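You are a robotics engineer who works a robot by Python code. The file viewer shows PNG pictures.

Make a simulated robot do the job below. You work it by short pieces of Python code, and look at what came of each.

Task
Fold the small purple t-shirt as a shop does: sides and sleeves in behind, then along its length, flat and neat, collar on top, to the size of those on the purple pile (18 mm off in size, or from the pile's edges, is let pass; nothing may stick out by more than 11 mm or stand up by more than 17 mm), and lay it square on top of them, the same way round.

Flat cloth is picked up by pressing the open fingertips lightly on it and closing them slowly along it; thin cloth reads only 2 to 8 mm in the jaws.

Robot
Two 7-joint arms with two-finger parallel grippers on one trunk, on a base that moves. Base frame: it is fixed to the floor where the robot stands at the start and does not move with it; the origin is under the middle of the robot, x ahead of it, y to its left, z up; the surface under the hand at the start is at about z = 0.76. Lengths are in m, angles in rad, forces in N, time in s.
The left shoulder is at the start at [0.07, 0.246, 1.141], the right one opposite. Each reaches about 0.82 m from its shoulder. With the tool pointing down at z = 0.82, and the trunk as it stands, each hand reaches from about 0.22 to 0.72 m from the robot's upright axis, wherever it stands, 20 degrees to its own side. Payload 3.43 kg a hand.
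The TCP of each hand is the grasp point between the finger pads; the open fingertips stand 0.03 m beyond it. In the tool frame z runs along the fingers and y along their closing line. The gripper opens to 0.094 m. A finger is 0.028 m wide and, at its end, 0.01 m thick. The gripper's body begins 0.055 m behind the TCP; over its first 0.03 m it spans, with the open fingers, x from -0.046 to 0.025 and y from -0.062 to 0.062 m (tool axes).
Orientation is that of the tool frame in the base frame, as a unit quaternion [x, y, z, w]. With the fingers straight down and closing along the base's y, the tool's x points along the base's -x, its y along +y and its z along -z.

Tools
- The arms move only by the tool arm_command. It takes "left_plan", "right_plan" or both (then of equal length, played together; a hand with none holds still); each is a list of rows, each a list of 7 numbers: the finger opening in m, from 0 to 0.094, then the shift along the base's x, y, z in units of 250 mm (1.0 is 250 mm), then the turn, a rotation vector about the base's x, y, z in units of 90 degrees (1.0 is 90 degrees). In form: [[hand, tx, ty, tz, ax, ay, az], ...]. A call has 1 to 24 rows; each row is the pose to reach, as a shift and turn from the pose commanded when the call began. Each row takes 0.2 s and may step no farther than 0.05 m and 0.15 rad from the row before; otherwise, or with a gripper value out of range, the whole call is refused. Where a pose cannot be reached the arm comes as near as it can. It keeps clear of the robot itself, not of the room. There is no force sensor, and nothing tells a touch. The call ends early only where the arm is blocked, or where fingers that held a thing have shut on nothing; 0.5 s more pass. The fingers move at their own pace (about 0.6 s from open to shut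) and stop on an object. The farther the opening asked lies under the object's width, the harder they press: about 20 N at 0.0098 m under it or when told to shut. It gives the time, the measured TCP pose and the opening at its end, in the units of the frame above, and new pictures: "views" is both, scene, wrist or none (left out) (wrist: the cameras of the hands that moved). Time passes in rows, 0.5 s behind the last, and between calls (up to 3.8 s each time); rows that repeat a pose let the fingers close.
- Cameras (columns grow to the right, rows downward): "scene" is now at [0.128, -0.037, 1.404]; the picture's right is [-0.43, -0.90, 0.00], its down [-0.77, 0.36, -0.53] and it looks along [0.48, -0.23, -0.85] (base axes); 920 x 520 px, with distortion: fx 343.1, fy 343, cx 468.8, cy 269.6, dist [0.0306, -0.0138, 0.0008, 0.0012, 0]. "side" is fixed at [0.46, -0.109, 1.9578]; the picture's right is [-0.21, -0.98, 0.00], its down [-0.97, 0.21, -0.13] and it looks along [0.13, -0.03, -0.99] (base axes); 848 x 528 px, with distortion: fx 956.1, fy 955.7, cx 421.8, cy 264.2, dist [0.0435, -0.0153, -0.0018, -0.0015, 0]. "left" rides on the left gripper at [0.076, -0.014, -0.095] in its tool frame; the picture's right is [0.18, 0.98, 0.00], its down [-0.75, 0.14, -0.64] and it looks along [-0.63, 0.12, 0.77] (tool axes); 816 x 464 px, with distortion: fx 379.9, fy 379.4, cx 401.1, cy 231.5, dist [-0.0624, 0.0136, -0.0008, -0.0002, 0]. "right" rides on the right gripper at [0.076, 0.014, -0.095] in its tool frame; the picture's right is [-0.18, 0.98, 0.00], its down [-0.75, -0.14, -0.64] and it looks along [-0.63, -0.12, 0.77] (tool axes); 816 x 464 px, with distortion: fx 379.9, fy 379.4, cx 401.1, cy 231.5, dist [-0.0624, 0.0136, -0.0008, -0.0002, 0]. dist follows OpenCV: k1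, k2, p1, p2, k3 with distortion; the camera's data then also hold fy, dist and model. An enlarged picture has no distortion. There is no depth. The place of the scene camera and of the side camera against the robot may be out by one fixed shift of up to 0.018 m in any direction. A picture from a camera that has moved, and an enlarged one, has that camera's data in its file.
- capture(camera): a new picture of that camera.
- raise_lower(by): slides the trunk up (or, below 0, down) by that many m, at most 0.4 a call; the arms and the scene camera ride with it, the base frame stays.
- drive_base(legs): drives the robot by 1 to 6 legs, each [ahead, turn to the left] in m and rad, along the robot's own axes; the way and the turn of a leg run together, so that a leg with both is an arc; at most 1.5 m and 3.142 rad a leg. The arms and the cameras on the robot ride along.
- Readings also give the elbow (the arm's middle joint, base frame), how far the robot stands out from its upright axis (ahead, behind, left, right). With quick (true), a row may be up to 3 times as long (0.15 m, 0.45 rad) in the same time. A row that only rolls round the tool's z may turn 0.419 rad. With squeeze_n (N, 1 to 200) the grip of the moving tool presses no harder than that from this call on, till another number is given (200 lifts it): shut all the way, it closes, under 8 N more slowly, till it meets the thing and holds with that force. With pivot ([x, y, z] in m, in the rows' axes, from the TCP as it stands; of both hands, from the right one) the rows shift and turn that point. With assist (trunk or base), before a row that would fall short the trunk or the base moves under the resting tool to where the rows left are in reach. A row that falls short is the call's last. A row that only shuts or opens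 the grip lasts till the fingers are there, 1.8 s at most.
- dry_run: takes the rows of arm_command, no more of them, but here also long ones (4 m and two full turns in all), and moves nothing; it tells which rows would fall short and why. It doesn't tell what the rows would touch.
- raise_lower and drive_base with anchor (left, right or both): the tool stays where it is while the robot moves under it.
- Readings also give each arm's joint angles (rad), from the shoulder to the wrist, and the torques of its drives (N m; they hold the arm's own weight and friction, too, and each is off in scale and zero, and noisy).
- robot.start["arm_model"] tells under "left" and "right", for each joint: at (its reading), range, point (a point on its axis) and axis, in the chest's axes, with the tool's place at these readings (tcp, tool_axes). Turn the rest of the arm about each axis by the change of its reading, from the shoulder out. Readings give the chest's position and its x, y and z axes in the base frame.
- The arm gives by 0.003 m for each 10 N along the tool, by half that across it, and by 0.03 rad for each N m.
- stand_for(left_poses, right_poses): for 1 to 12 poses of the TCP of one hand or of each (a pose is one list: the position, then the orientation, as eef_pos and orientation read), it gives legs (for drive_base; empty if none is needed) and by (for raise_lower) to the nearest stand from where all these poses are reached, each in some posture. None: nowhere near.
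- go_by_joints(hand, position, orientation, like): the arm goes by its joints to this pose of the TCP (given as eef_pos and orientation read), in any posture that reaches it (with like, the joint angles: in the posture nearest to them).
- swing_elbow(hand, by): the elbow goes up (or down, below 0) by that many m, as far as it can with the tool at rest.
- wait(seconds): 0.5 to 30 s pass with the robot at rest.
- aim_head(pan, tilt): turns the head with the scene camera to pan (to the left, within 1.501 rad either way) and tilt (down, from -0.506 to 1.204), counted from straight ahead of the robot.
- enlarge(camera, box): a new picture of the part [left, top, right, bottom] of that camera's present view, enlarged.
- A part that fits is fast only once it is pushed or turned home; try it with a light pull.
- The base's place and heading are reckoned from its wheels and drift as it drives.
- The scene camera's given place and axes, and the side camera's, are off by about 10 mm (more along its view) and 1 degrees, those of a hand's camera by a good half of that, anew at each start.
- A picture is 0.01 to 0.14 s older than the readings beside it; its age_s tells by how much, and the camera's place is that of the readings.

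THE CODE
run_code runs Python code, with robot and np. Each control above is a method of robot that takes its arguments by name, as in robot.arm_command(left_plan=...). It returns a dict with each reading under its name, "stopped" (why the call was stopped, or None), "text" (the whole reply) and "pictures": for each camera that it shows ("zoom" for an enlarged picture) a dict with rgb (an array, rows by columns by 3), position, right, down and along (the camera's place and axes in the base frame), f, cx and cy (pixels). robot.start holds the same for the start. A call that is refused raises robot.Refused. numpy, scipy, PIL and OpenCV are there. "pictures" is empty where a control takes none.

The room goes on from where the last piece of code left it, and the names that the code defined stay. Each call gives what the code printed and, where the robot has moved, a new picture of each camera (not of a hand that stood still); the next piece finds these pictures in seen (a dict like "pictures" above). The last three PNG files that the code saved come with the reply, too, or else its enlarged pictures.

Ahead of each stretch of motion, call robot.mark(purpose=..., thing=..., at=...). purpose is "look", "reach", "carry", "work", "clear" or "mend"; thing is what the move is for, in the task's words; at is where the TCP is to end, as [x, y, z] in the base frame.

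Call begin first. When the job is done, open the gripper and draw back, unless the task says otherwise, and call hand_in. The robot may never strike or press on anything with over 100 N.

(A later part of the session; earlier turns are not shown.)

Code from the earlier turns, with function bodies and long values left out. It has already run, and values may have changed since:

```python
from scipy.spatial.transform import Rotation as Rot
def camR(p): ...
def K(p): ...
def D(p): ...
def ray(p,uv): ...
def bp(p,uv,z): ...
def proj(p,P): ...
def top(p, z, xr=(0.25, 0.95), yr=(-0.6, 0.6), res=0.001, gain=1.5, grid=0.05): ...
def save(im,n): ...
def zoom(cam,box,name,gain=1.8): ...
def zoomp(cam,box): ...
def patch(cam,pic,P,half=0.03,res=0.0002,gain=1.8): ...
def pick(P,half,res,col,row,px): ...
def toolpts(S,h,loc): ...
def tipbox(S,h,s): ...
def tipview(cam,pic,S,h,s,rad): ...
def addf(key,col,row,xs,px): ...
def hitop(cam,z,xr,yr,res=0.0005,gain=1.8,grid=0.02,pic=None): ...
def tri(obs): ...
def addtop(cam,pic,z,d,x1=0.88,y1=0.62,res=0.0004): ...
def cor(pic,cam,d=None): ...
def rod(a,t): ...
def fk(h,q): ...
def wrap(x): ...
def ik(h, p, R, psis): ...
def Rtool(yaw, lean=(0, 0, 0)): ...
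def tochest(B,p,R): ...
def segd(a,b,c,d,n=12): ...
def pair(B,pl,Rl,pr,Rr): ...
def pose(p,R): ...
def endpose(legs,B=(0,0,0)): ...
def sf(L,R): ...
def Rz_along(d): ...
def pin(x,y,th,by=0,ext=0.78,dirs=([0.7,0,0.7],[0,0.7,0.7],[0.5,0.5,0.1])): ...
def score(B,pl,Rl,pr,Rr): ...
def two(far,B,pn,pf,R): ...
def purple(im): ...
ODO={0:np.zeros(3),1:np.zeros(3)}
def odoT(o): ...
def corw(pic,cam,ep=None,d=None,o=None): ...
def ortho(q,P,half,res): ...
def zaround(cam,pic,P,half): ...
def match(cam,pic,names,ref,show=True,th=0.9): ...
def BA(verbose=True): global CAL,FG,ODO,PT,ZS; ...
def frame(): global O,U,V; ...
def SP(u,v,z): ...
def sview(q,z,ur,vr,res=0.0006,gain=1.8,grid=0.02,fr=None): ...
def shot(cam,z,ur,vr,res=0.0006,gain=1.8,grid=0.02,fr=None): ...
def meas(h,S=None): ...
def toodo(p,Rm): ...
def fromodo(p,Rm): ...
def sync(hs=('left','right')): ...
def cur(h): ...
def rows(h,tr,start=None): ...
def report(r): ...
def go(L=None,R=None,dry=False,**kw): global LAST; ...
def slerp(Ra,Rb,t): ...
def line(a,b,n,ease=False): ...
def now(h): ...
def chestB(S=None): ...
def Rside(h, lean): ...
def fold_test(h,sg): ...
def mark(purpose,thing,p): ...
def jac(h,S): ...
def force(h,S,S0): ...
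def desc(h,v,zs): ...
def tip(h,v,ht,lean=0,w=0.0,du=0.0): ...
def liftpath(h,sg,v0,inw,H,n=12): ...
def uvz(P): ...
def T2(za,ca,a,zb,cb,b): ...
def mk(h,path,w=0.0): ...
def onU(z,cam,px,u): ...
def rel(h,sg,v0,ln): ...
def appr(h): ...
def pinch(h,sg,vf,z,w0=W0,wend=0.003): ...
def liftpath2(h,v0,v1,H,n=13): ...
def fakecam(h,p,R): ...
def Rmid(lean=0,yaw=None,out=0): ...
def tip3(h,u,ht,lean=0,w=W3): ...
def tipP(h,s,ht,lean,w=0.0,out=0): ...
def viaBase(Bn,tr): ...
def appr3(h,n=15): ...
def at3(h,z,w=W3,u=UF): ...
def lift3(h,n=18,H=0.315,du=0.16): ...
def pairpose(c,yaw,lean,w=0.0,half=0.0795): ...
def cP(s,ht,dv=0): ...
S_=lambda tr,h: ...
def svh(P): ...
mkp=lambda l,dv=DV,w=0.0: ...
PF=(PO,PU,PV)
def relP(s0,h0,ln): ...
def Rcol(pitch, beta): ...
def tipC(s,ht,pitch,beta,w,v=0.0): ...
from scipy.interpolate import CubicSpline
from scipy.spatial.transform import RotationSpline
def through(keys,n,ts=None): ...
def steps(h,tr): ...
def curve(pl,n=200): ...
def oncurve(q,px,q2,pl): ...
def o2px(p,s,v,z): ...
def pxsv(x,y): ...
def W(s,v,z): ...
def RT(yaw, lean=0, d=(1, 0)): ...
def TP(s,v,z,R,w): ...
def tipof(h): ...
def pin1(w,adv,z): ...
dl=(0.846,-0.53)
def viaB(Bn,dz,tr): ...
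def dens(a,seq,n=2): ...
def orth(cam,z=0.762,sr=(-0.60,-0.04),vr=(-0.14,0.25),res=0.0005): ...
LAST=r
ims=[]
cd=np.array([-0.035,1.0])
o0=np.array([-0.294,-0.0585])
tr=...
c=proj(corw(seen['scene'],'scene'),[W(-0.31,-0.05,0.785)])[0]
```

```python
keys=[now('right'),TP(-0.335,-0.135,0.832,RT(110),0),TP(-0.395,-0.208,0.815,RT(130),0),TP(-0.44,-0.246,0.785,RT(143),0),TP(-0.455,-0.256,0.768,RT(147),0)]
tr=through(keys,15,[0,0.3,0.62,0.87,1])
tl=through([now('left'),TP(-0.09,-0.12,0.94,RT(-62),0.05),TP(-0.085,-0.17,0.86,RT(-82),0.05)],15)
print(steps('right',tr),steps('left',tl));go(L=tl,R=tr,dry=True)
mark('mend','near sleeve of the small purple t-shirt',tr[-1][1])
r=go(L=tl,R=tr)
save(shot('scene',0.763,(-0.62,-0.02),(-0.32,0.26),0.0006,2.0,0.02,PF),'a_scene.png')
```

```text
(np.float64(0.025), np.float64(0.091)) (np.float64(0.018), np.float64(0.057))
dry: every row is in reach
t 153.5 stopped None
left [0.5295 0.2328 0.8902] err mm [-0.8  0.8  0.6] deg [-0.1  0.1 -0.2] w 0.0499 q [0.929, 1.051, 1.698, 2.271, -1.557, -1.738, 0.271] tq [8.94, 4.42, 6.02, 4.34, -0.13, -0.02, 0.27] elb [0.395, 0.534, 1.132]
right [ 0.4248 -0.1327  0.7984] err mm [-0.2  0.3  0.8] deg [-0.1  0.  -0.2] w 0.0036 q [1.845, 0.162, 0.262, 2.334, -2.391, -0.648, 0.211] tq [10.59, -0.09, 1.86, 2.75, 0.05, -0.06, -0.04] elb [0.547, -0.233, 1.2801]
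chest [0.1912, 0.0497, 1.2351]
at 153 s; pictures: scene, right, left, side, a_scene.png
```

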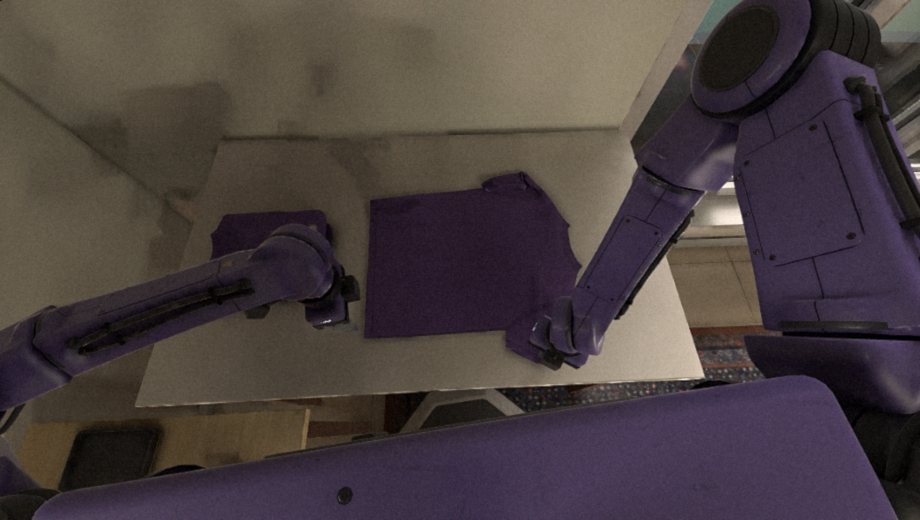

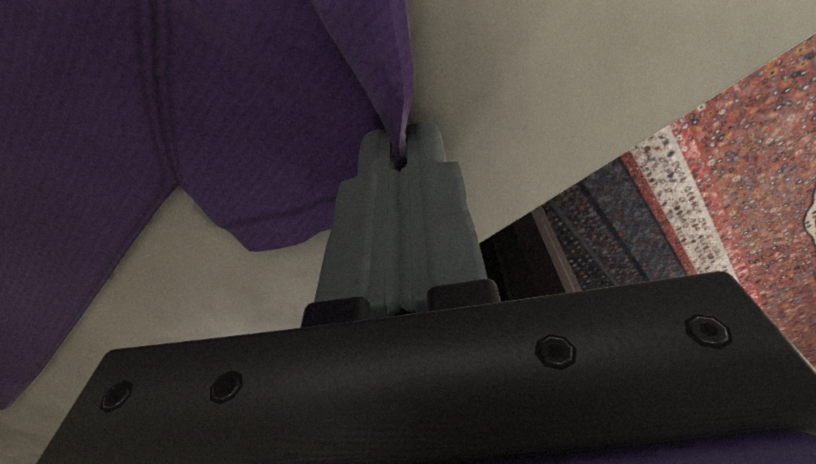

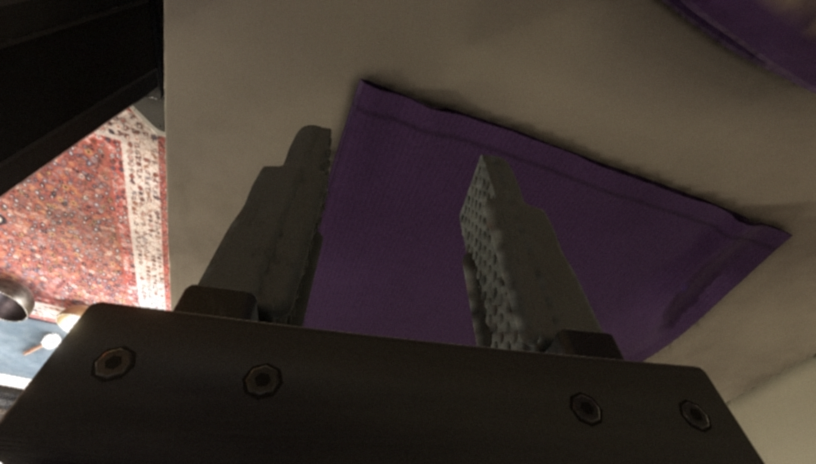

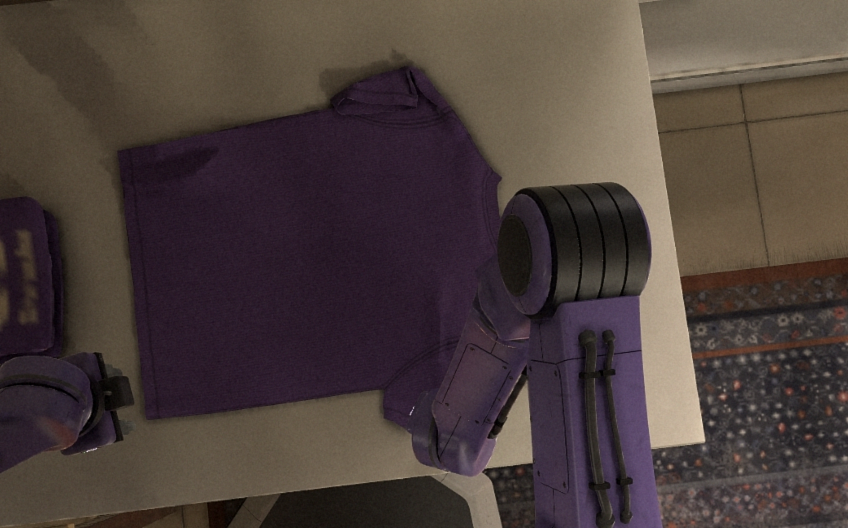

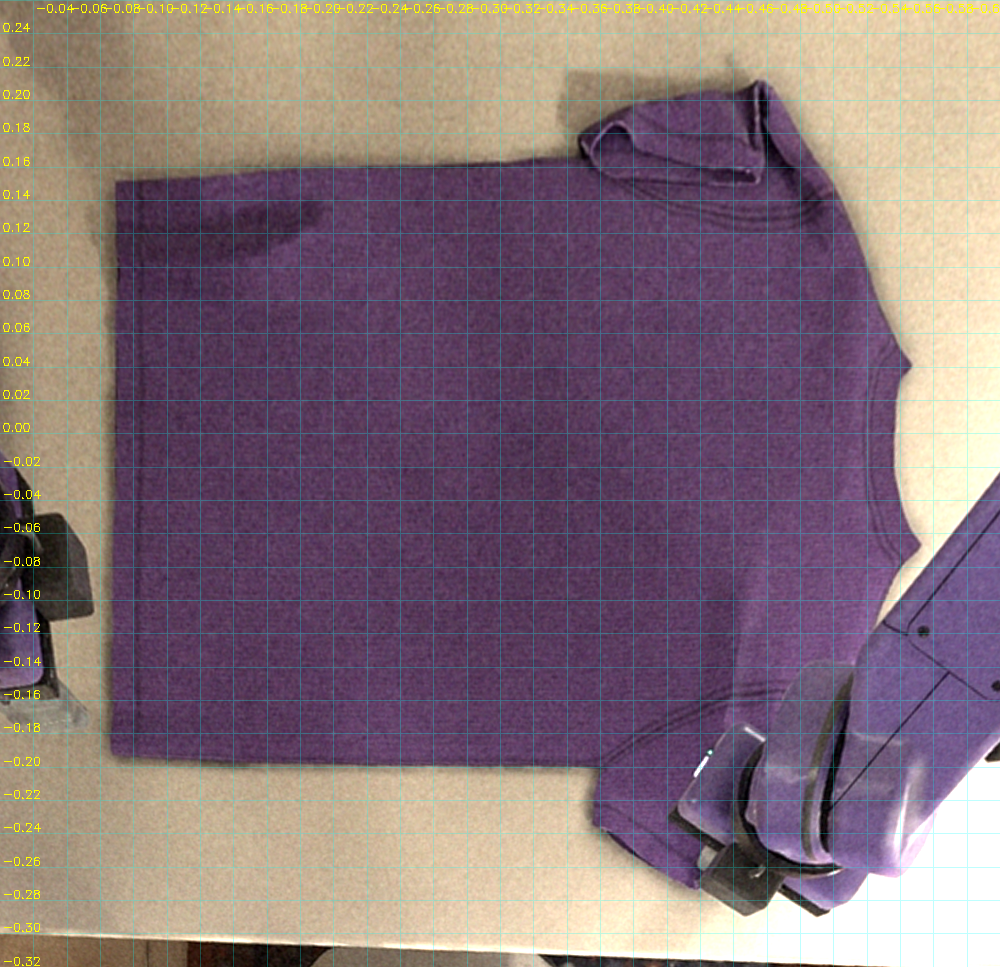

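```python
save(shot('side',0.762,(-0.62,-0.02),(-0.30,0.24),0.00055,2.4,0.02,PF),'a_side.png')
save(shot('left',0.762,(-0.22,-0.04),(-0.24,0.18),0.0004,2.6,0.02,PF),'a_l.png')
save(shot('scene',0.762,(-0.61,-0.43),(-0.18,0.22),0.0004,2.6,0.02,PF),'a_s.png')
```

```text
at 153 s; pictures: a_side.png, a_l.png, a_s.png
```

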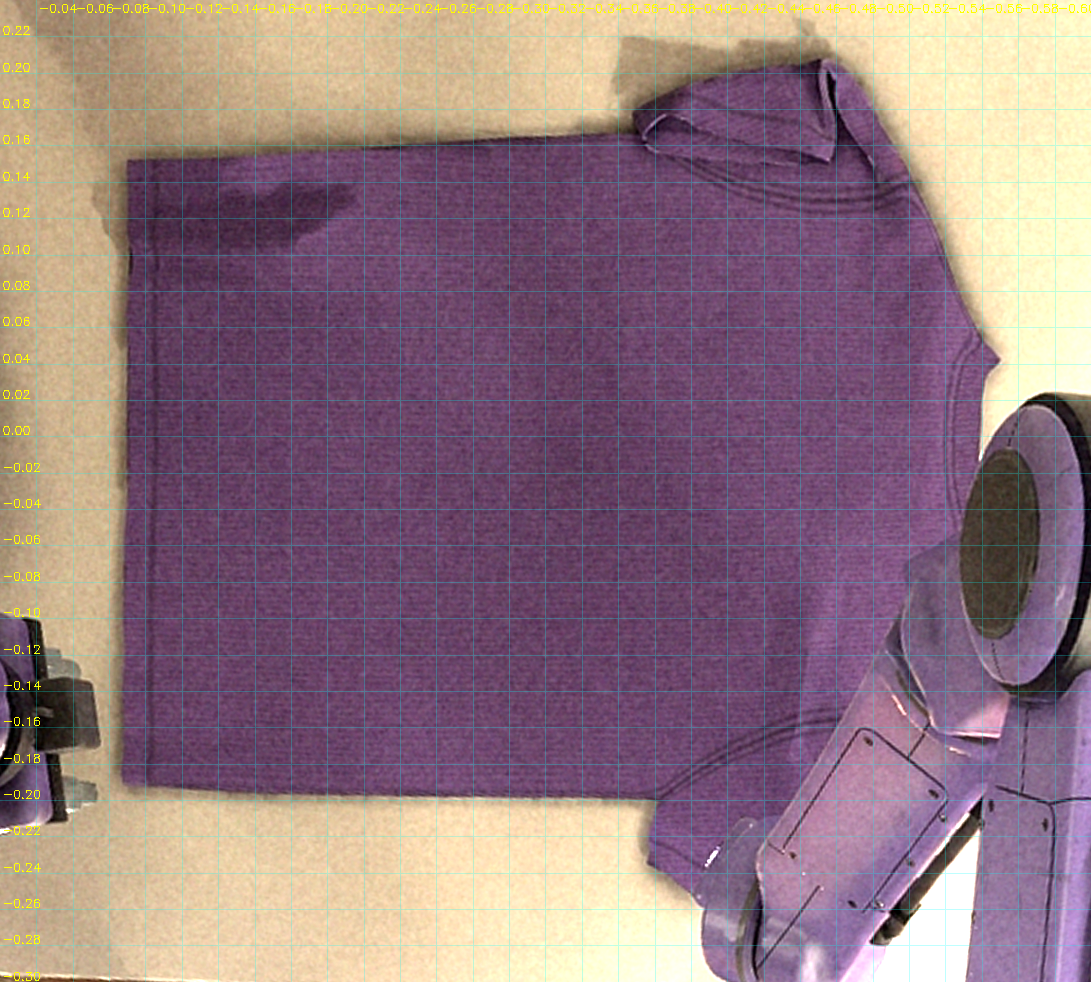

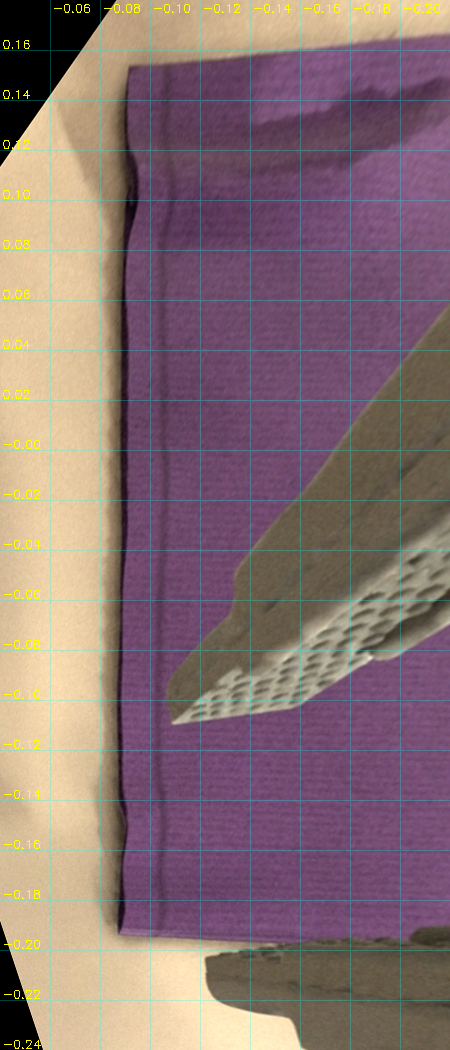

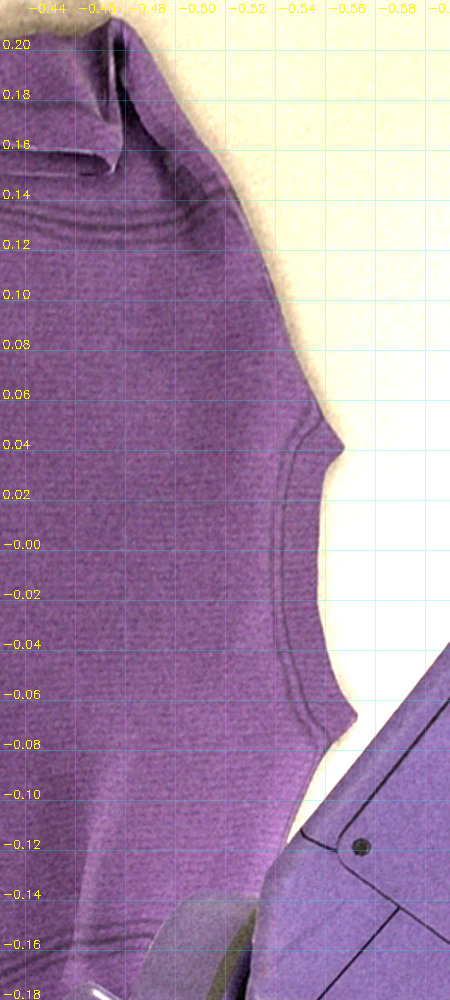

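```python
_=zoom('left',[680,180,816,280],'a_l.png',3.2)
_=zoom('left',[330,65,466,145],'a_l2.png',3.2)
c=proj(corw(seen['scene'],'scene'),[W(-0.15,0.13,0.765)])[0]
_=zoom('scene',[c[0]-60,c[1]-35,c[0]+60,c[1]+35],'a_s.png',3.0)
```

```text
at 153 s; pictures: a_l.png, a_l2.png, a_s.png
```

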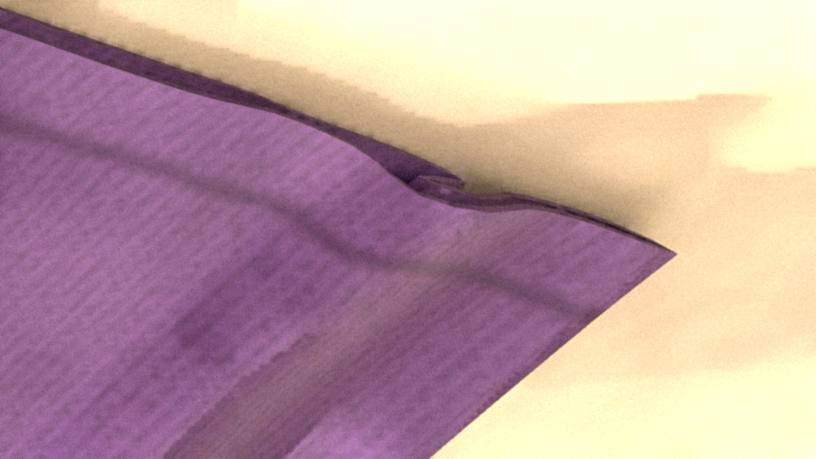

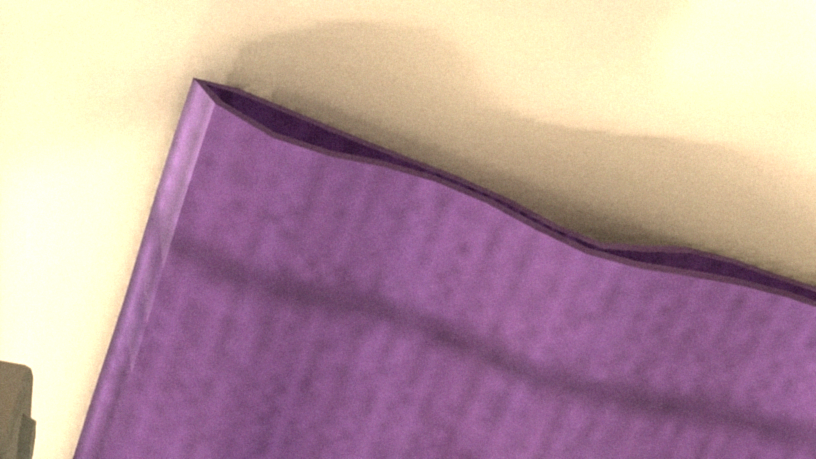

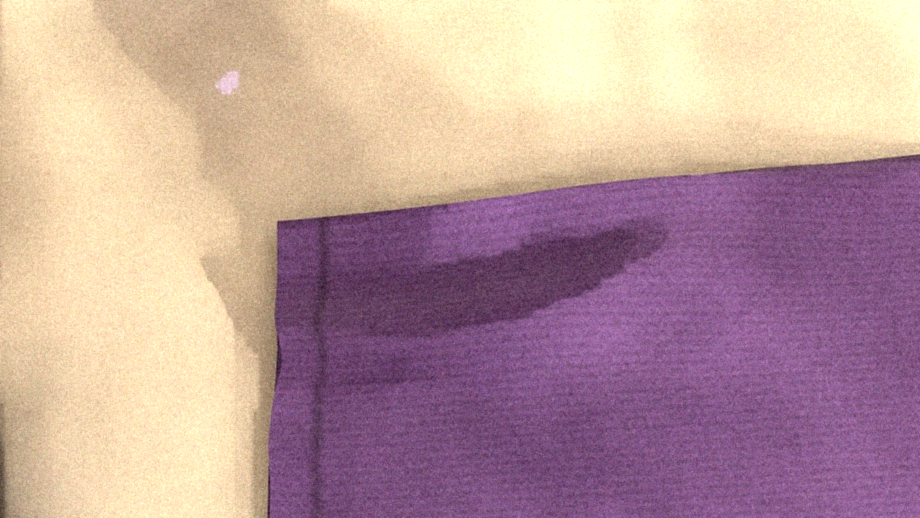

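```python
VF=-0.1075
def pinL(w,z,vin=-0.155,s=-0.107,lean=0): 
    return TP(s,vin-w/2,z,RT(-90,lean,(0,1)),w)
tl=through([now('left'),pinL(0.041,0.80),pinL(0.041,0.769,lean=2)],6,[0,0.65,1])+[pinL(0.041,0.763,lean=2),pinL(0.041,0.7592,lean=2)]
cl=[pinL(w,0.7594,lean=2) for w in(0.034,0.027,0.020,0.013)]+[pinL(0,0.7596,-0.157,lean=2)]*3
def foldkeys():
    kR=[now('right'),TP(-0.455,-0.215,0.812,RT(136,6,(0.9,0.4)),0),TP(-0.455,-0.16,0.868,RT(115,20,(1,0.2)),0),TP(-0.455,-0.1075,0.895,RT(90,30,(1,0)),0),TP(-0.455,-0.055,0.868,RT(65,34,(1,-0.2)),0),TP(-0.455,0.0,0.815,RT(44,36,(0.9,-0.4)),0),TP(-0.455,0.036,0.777,RT(33,38,dl),0)]
    kL=[cl[-1],TP(-0.107,-0.146,0.775,RT(-90,0),0),TP(-0.107,-0.129,0.793,RT(-90,2,(0,-1)),0),TP(-0.107,-0.111,0.803,RT(-90,8,(0,-1)),0),TP(-0.107,-0.092,0.798,RT(-90,20,(0,-1)),0),TP(-0.107,-0.074,0.786,RT(-90,33,(0,-1)),0),TP(-0.107,-0.061,0.776,RT(-90,42,(0,-1)),0)]
    return kL,kR
kL,kR=foldkeys();fL=through(kL,22);fR=through(kR,22)
print(steps('left',tl+cl+fL),steps('right',fR))
go(R=fR,dry=True);go(L=tl[1::2]+fL[1::2],dry=True)
```

```text
(np.float64(0.02), np.float64(0.076)) (np.float64(0.025), np.float64(0.165))
dry: every row is in reach
dry: every row is in reach
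at 153 s; pictures: scene, side
```

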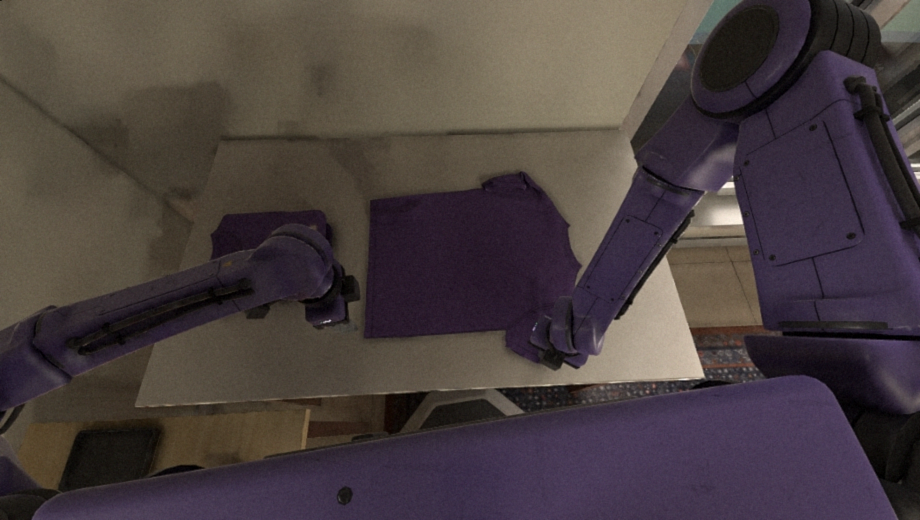

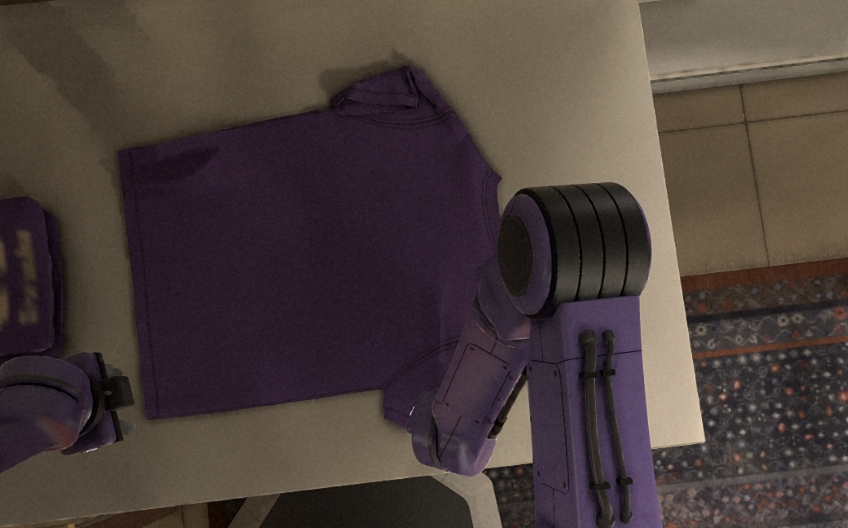

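```python
HOV=LAST
tl=through([now('left'),pinL(0.041,0.80),pinL(0.041,0.769,lean=2)],6,[0,0.65,1])+[pinL(0.041,0.763,lean=2),pinL(0.041,0.760,lean=2)]
cl=[pinL(w,0.760,lean=2) for w in(0.041,0.034,0.027,0.020,0.013)]+[pinL(0,0.760,-0.157,lean=2)]*3
mark('reach','near hem corner of the small purple t-shirt',cl[-1][1])
r=go(L=tl+cl);print(force('left',r,HOV))
_=zoom('left',[250,40,560,260],'a_l.png',3.0)
```

```text
t 156.7 stopped None
left [0.5392 0.2094 0.7924] err mm [-1.9 -0.   2.8] deg [ 0.1 -0.1 -0.3] w 0.005 q [0.764, 0.873, 1.637, 2.018, -1.871, -1.546, 0.052] tq [9.34, 3.56, 5.21, 3.18, -0.29, -0.14, 0.18] elb [0.403, 0.5, 1.082]
right [ 0.4244 -0.1329  0.7984] err mm [-0.6  0.1  0.8] deg [-0.  -0.1 -0.2] w 0.0036 q [1.841, 0.162, 0.262, 2.332, -2.391, -0.648, 0.211] tq [10.47, 0.43, 2.0, 2.71, 0.03, -0.04, -0.08] elb [0.548, -0.233, 1.28]
chest [0.1907, 0.0494, 1.236]
[-3.4  2.7  6.2]
at 157 s; pictures: scene, left, side, a_l.png
```

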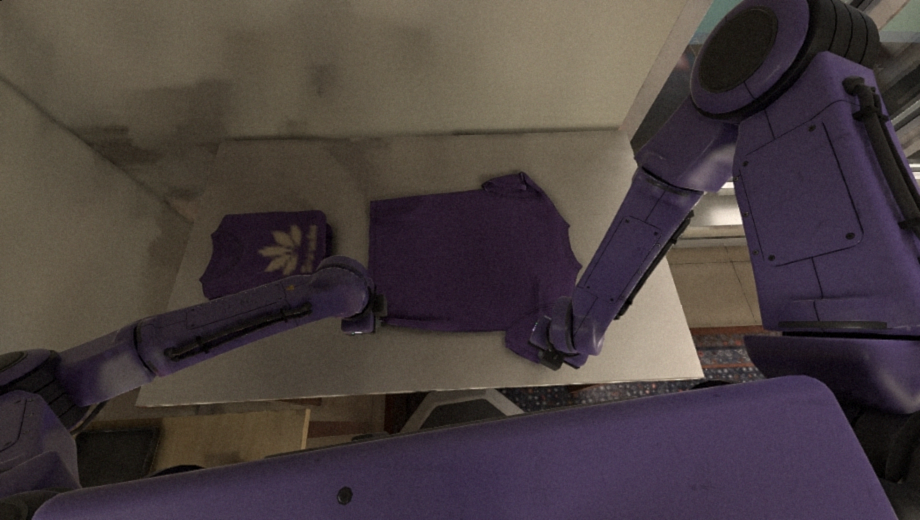

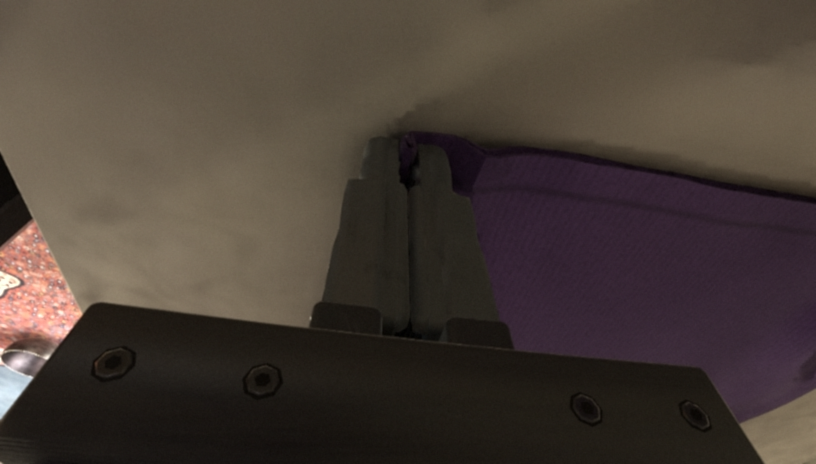

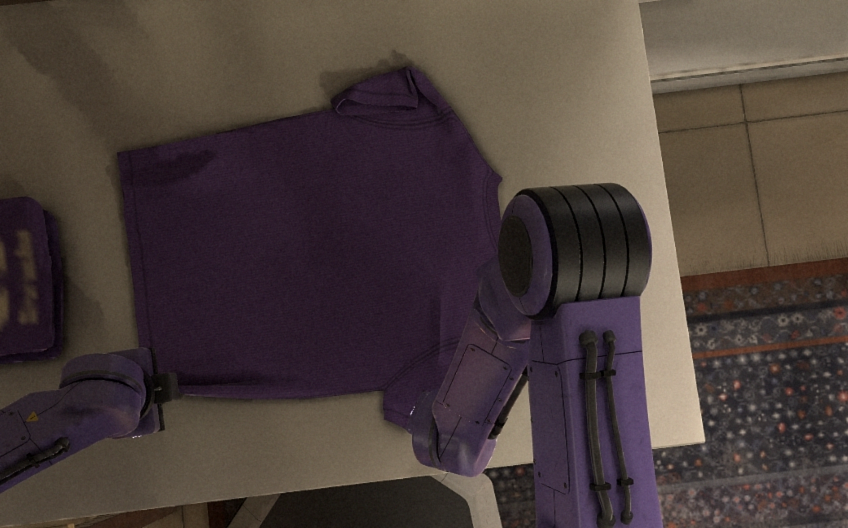

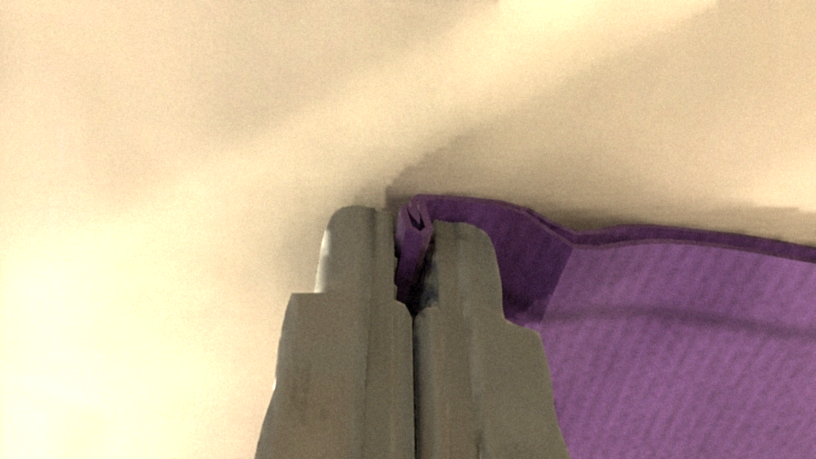

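```python
def through2(keys,n,ts=None,k=0.25):
    ts=np.array(ts if ts is not None else np.linspace(0,1,len(keys)))
    cs=CubicSpline(ts,[x[1] for x in keys],bc_type='natural');rs=RotationSpline(ts,Rot.from_matrix([x[2] for x in keys]));out=[]
    for i in range(1,n+1):
        t=i/n;e=(1-k)*t+k*(3*t*t-2*t**3)
        out.append((float(np.interp(e,ts,[x[0] for x in keys])),cs(e),rs(e).as_matrix()))
    return out
kL,kR=foldkeys();kL[0]=now('left')
kR[-1]=TP(-0.455,0.031,0.780,RT(33,38,dl),0);kL[-1]=TP(-0.107,-0.063,0.777,RT(-90,42,(0,-1)),0)
fL=through2(kL,24);fR=through2(kR,24)
print(steps('left',fL),steps('right',fR));go(L=fL,R=fR,dry=True)
mark('work','near side and sleeve of the small purple t-shirt',fR[-1][1])
r=go(L=fL,R=fR)
save(shot('scene',0.766,(-0.62,-0.02),(-0.2,0.24),0.0005,2.2,0.02,PF),'a_scene.png')
```

```text
(np.float64(0.008), np.float64(0.065)) (np.float64(0.022), np.float64(0.139))
dry: every row is in reach
t 162.1 stopped None
left [0.6536 0.204  0.8001] err mm [-2.1  0.6  1.1] deg [ 0.  -0.3  0.1] w 0.0042 q [1.025, 0.195, 1.662, 0.688, -0.768, -2.269, -0.298] tq [16.54, 0.19, 4.21, 1.97, 0.09, -0.19, 0.19] elb [0.508, 0.326, 1.083]
right [ 0.7202 -0.1635  0.8036] err mm [-0.3  0.4  0.3] deg [-0.1  0.   0.2] w 0.0036 q [1.491, -0.063, -0.419, 0.857, -2.559, 1.557, 1.536] tq [17.35, 0.18, -2.19, -4.4, 0.32, 0.53, -0.01] elb [0.55, -0.188, 1.181]
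chest [0.1913, 0.0497, 1.2362]
at 162 s; pictures: scene, right, left, side, a_scene.png
```

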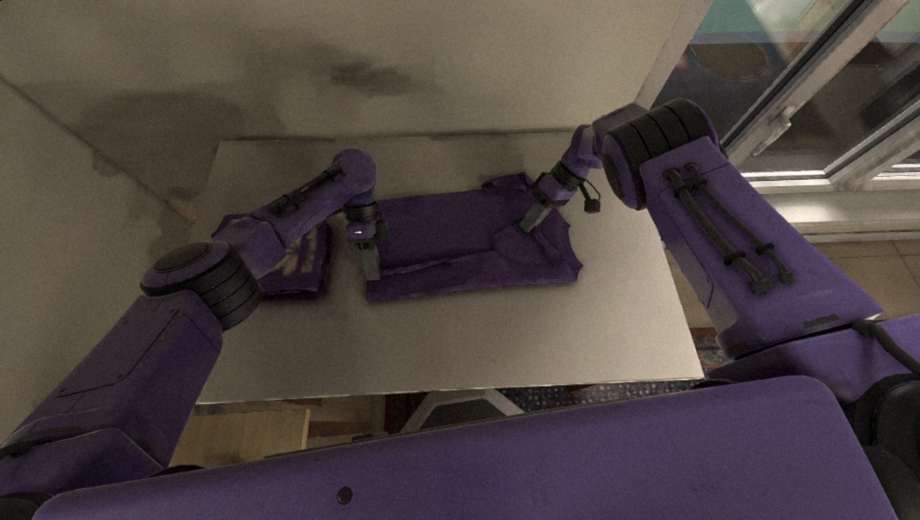

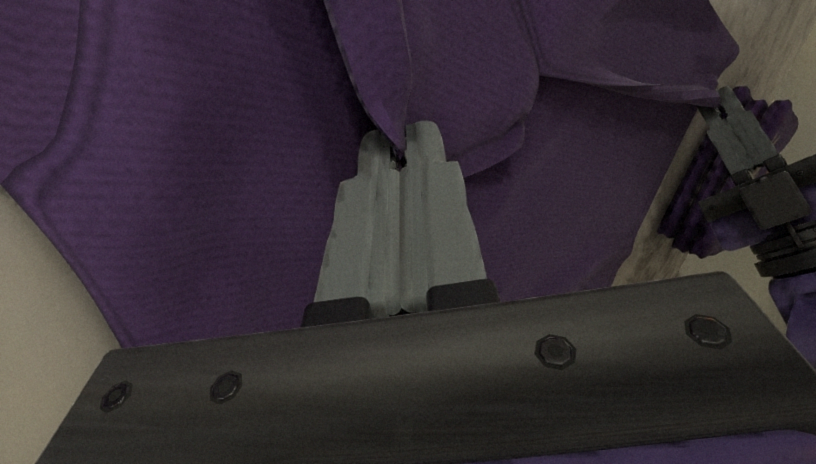

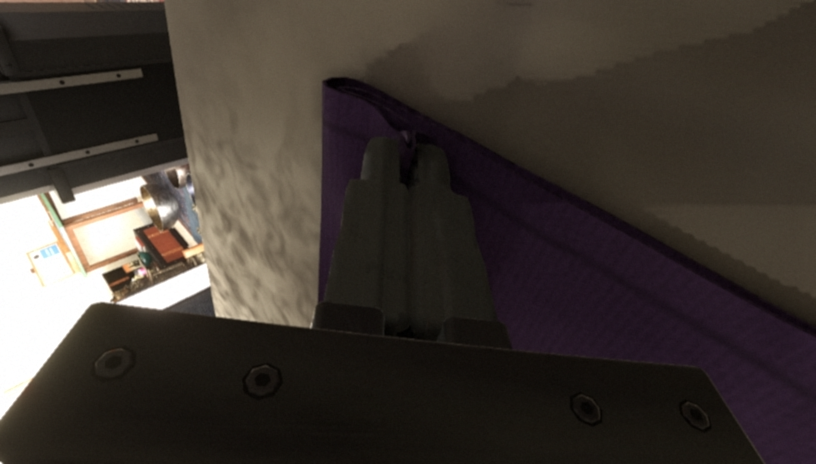

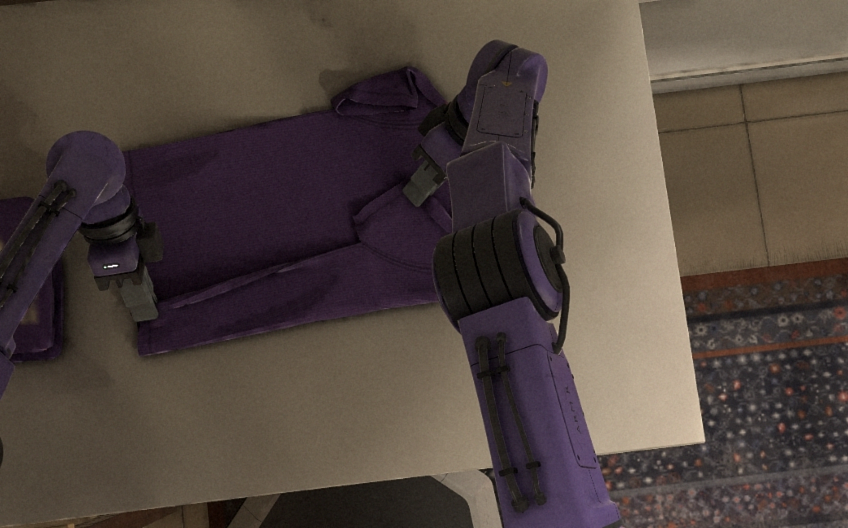

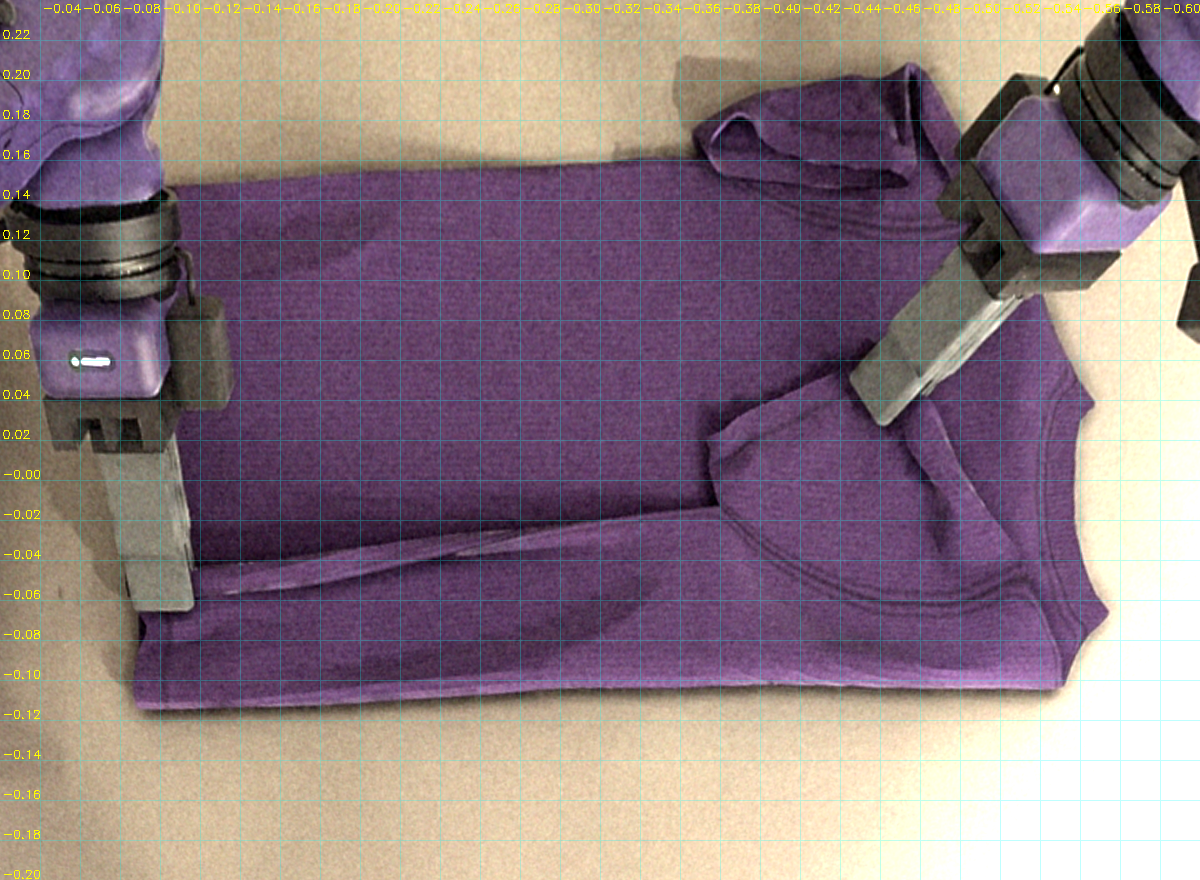

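```python
RL=RT(-90,42,(0,-1));RR=RT(33,38,dl)
tl=[TP(-0.107,-0.056,0.776,RL,0),TP(-0.107,-0.049,0.774,RL,0),TP(-0.107,-0.049,0.774,RL,0),TP(-0.107,-0.050,0.777,RL,0.016),TP(-0.107,-0.050,0.781,RL,0.03),TP(-0.107,-0.046,0.783,RL,0.036),
    TP(-0.107,-0.034,0.786,RL,0.036),TP(-0.107,-0.02,0.793,RT(-90,39,(0,-1)),0.036),TP(-0.107,-0.008,0.808,RT(-90,33,(0,-1)),0.036),TP(-0.105,0.0,0.83,RT(-90,26,(0,-1)),0.038),TP(-0.102,0.004,0.855,RT(-90,19,(0,-1)),0.04),TP(-0.098,0.004,0.88,RT(-90,12,(0,-1)),0.042)]
tr=[TP(-0.456,0.028,0.778,RR,0),TP(-0.457,0.024,0.775,RR,0),TP(-0.457,0.024,0.775,RR,0),TP(-0.457,0.024,0.778,RR,0.016),TP(-0.457,0.024,0.782,RR,0.03),TP(-0.46,0.026,0.784,RR,0.036),
    TP(-0.47,0.032,0.787,RR,0.036),TP(-0.484,0.04,0.794,RT(34,36,dl),0.036),TP(-0.498,0.047,0.808,RT(37,32,dl),0.036),TP(-0.51,0.05,0.83,RT(41,26,dl),0.038),TP(-0.52,0.05,0.855,RT(45,20,dl),0.04),TP(-0.527,0.048,0.88,RT(49,14,dl),0.042)]
print(steps('left',tl),steps('right',tr));go(L=tl,R=tr,dry=True)
mark('clear','near side and sleeve of the small purple t-shirt',tr[-1][1])
r=go(L=tl,R=tr)
save(shot('scene',0.766,(-0.62,-0.02),(-0.2,0.24),0.0005,2.2,0.02,PF),'a_scene.png')
```

```text
(np.float64(0.027), np.float64(0.122)) (np.float64(0.027), np.float64(0.126))
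dry: every row is in reach
t 166.0 stopped None
left [0.7081 0.2099 0.91  ] err mm [-1.4  0.3  1. ] deg [-0.1  0.1 -0.1] w 0.0415 q [1.155, 0.56, 1.772, 1.395, -1.103, -2.005, -0.155] tq [16.78, 1.77, 7.75, 2.72, 0.06, -0.11, 0.21] elb [0.4989, 0.428, 1.13]
right [ 0.7277 -0.2259  0.9087] err mm [-0.6  1.1 -0. ] deg [ 0.1 -0.1  0.1] w 0.0404 q [1.916, -0.297, -0.571, 1.414, -2.442, 1.243, 1.251] tq [16.53, 0.04, -4.71, -3.69, 0.1, 0.13, 0.0] elb [0.536, -0.124, 1.302]
chest [0.1913, 0.0497, 1.2352]
at 166 s; pictures: scene, right, left, side, a_scene.png
```

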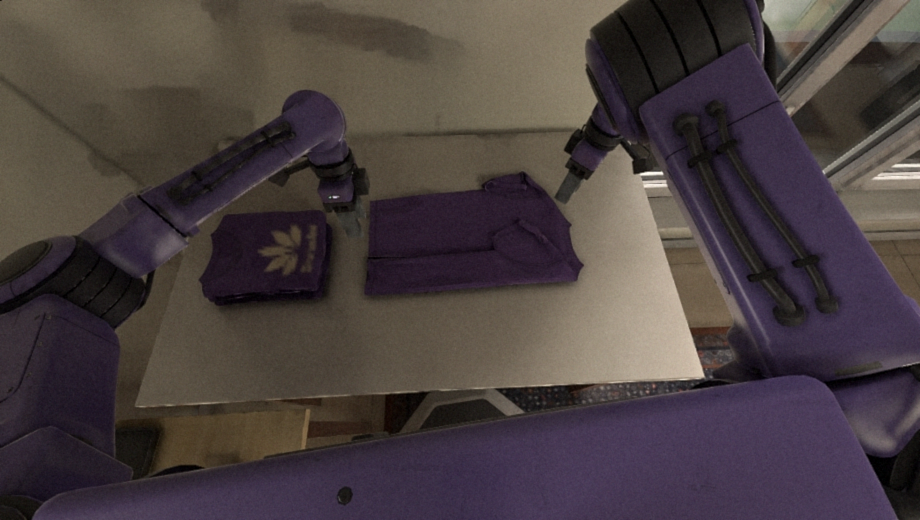

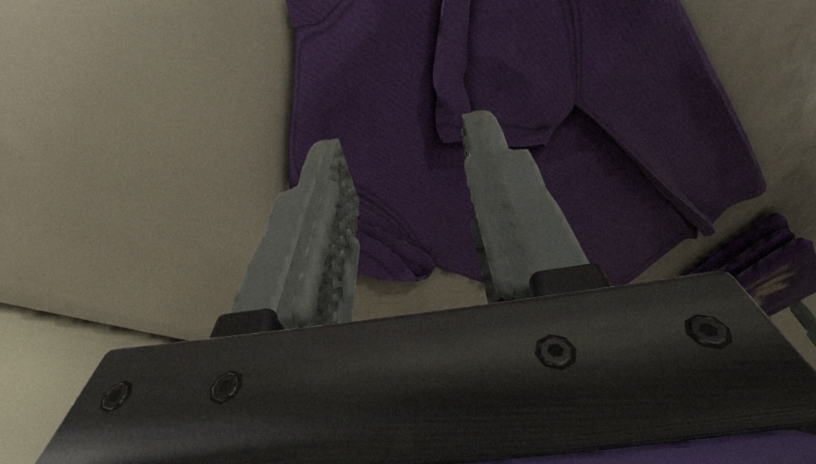

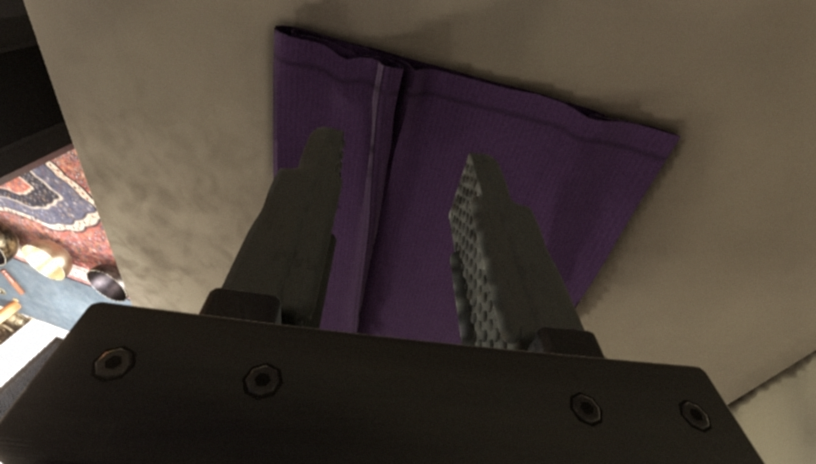

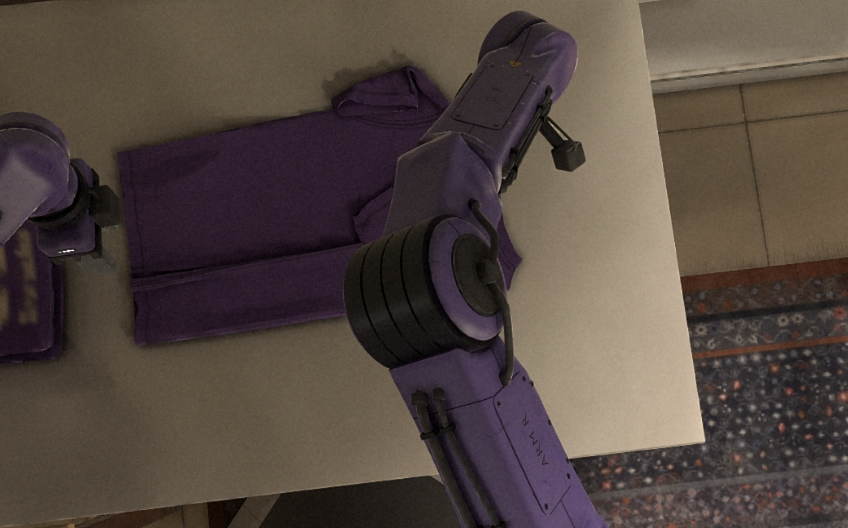

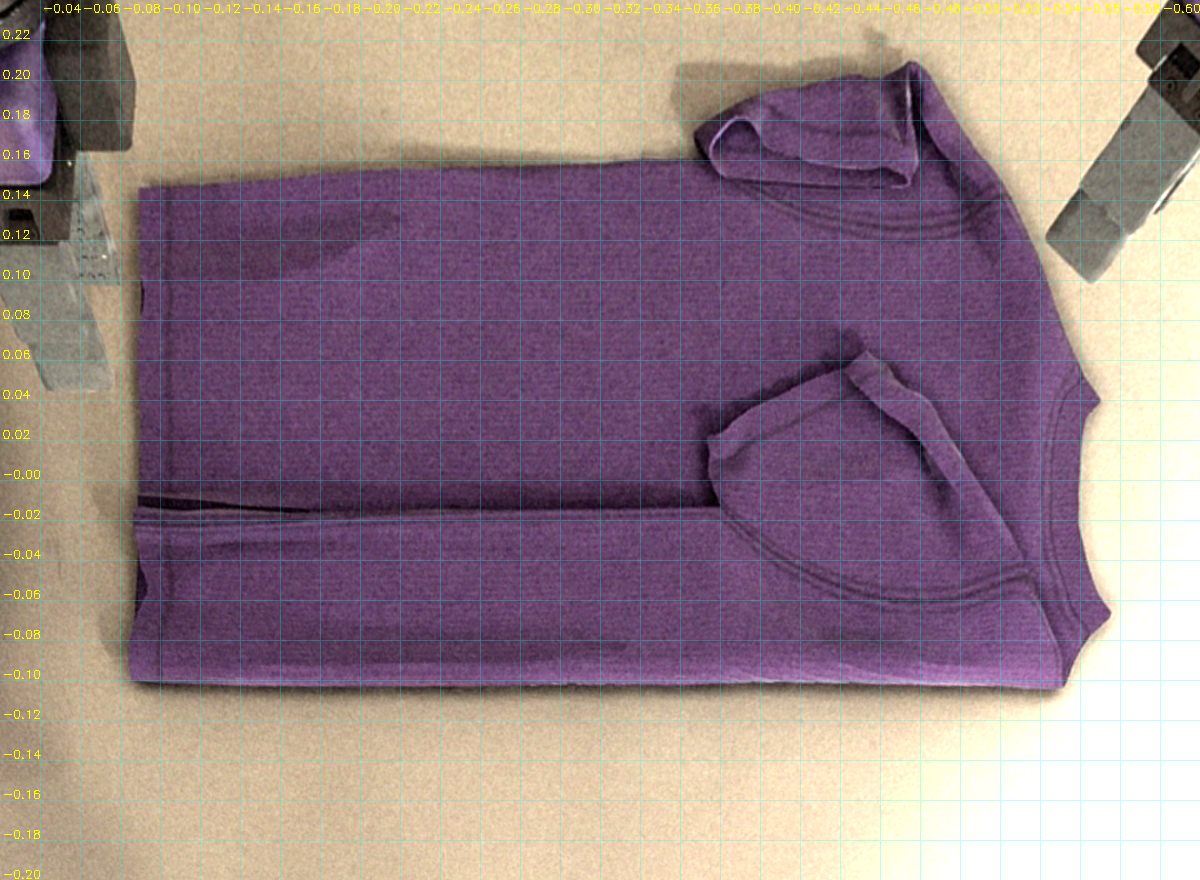

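```python
_=zoom('left',[260,10,500,145],'a_l.png',3.0)
_=zoom('right',[400,0,640,170],'a_r.png',3.0)
_=zoom('left',[500,60,700,175],'a_l2.png',3.0)
```

```text
at 166 s; pictures: a_l.png, a_r.png, a_l2.png
```

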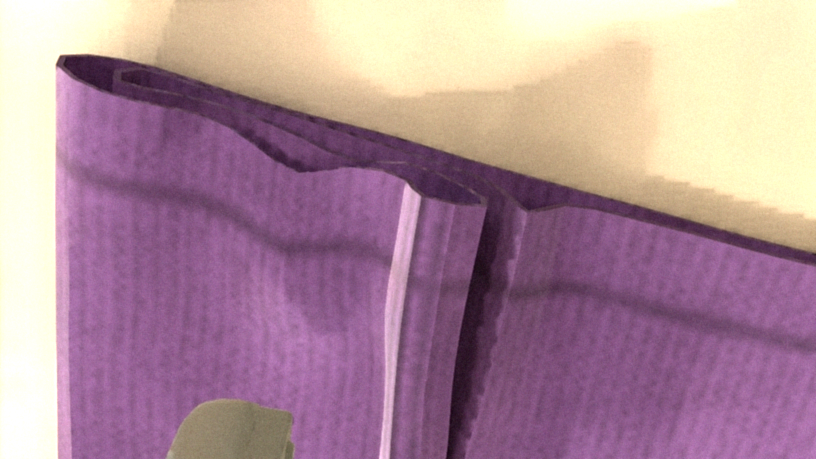

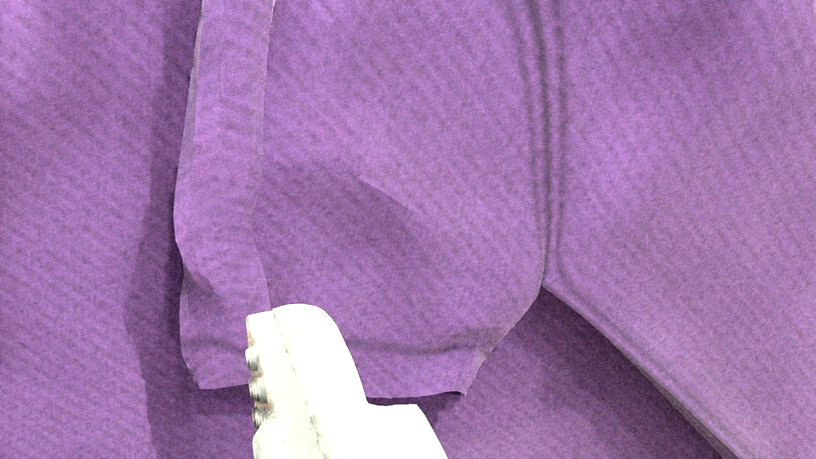

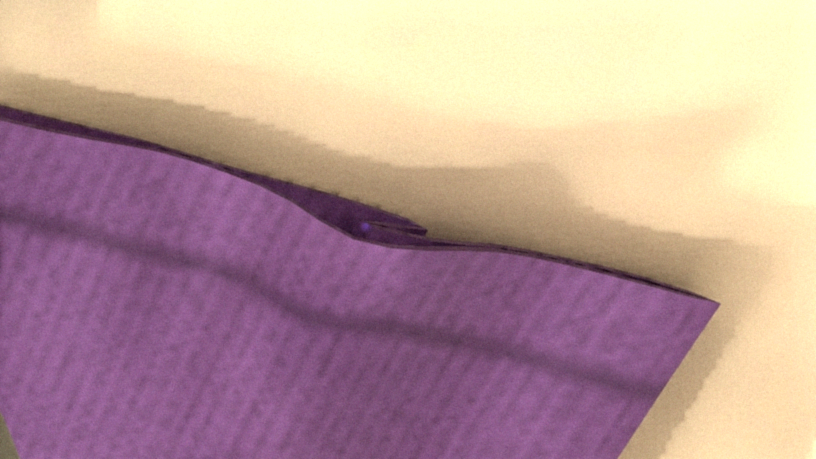

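```python
o_before=orth('scene')
mark('reach','far side and sleeve of the small purple t-shirt',meas('right')[0]+[0.13,0,0])
r=robot.drive_base(legs=[[0.13,0.0]]);LAST=r;print(r['stopped'],r['robot x, y, heading'])
ODO[5]=ODO[4].copy();EP=5;sync();report(r)
o_after=orth('scene')
save(np.dstack([o_before.mean(2),o_after.mean(2),o_after.mean(2)]).astype(np.uint8),'a_cmp.png')
```

```text
None [0.3223, 0.0485, 0.011]
t 167.7 stopped None
left [0.8395 0.2137 0.9091] err mm [0. 0. 0.] deg [0. 0. 0.] w 0.0415 q [1.154, 0.56, 1.772, 1.395, -1.103, -2.005, -0.157] tq [16.78, 1.51, 7.73, 2.7, 0.16, -0.2, 0.22] elb [0.628, 0.43, 1.13]
right [ 0.8618 -0.2219  0.9078] err mm [0. 0. 0.] deg [0. 0. 0.] w 0.0404 q [1.916, -0.297, -0.571, 1.414, -2.442, 1.243, 1.251] tq [16.94, 0.36, -4.75, -3.76, -0.02, 0.25, 0.01] elb [0.668, -0.121, 1.302]
chest [0.3241, 0.0505, 1.2352]
at 168 s; pictures: scene, right, left, side, a_cmp.png
```

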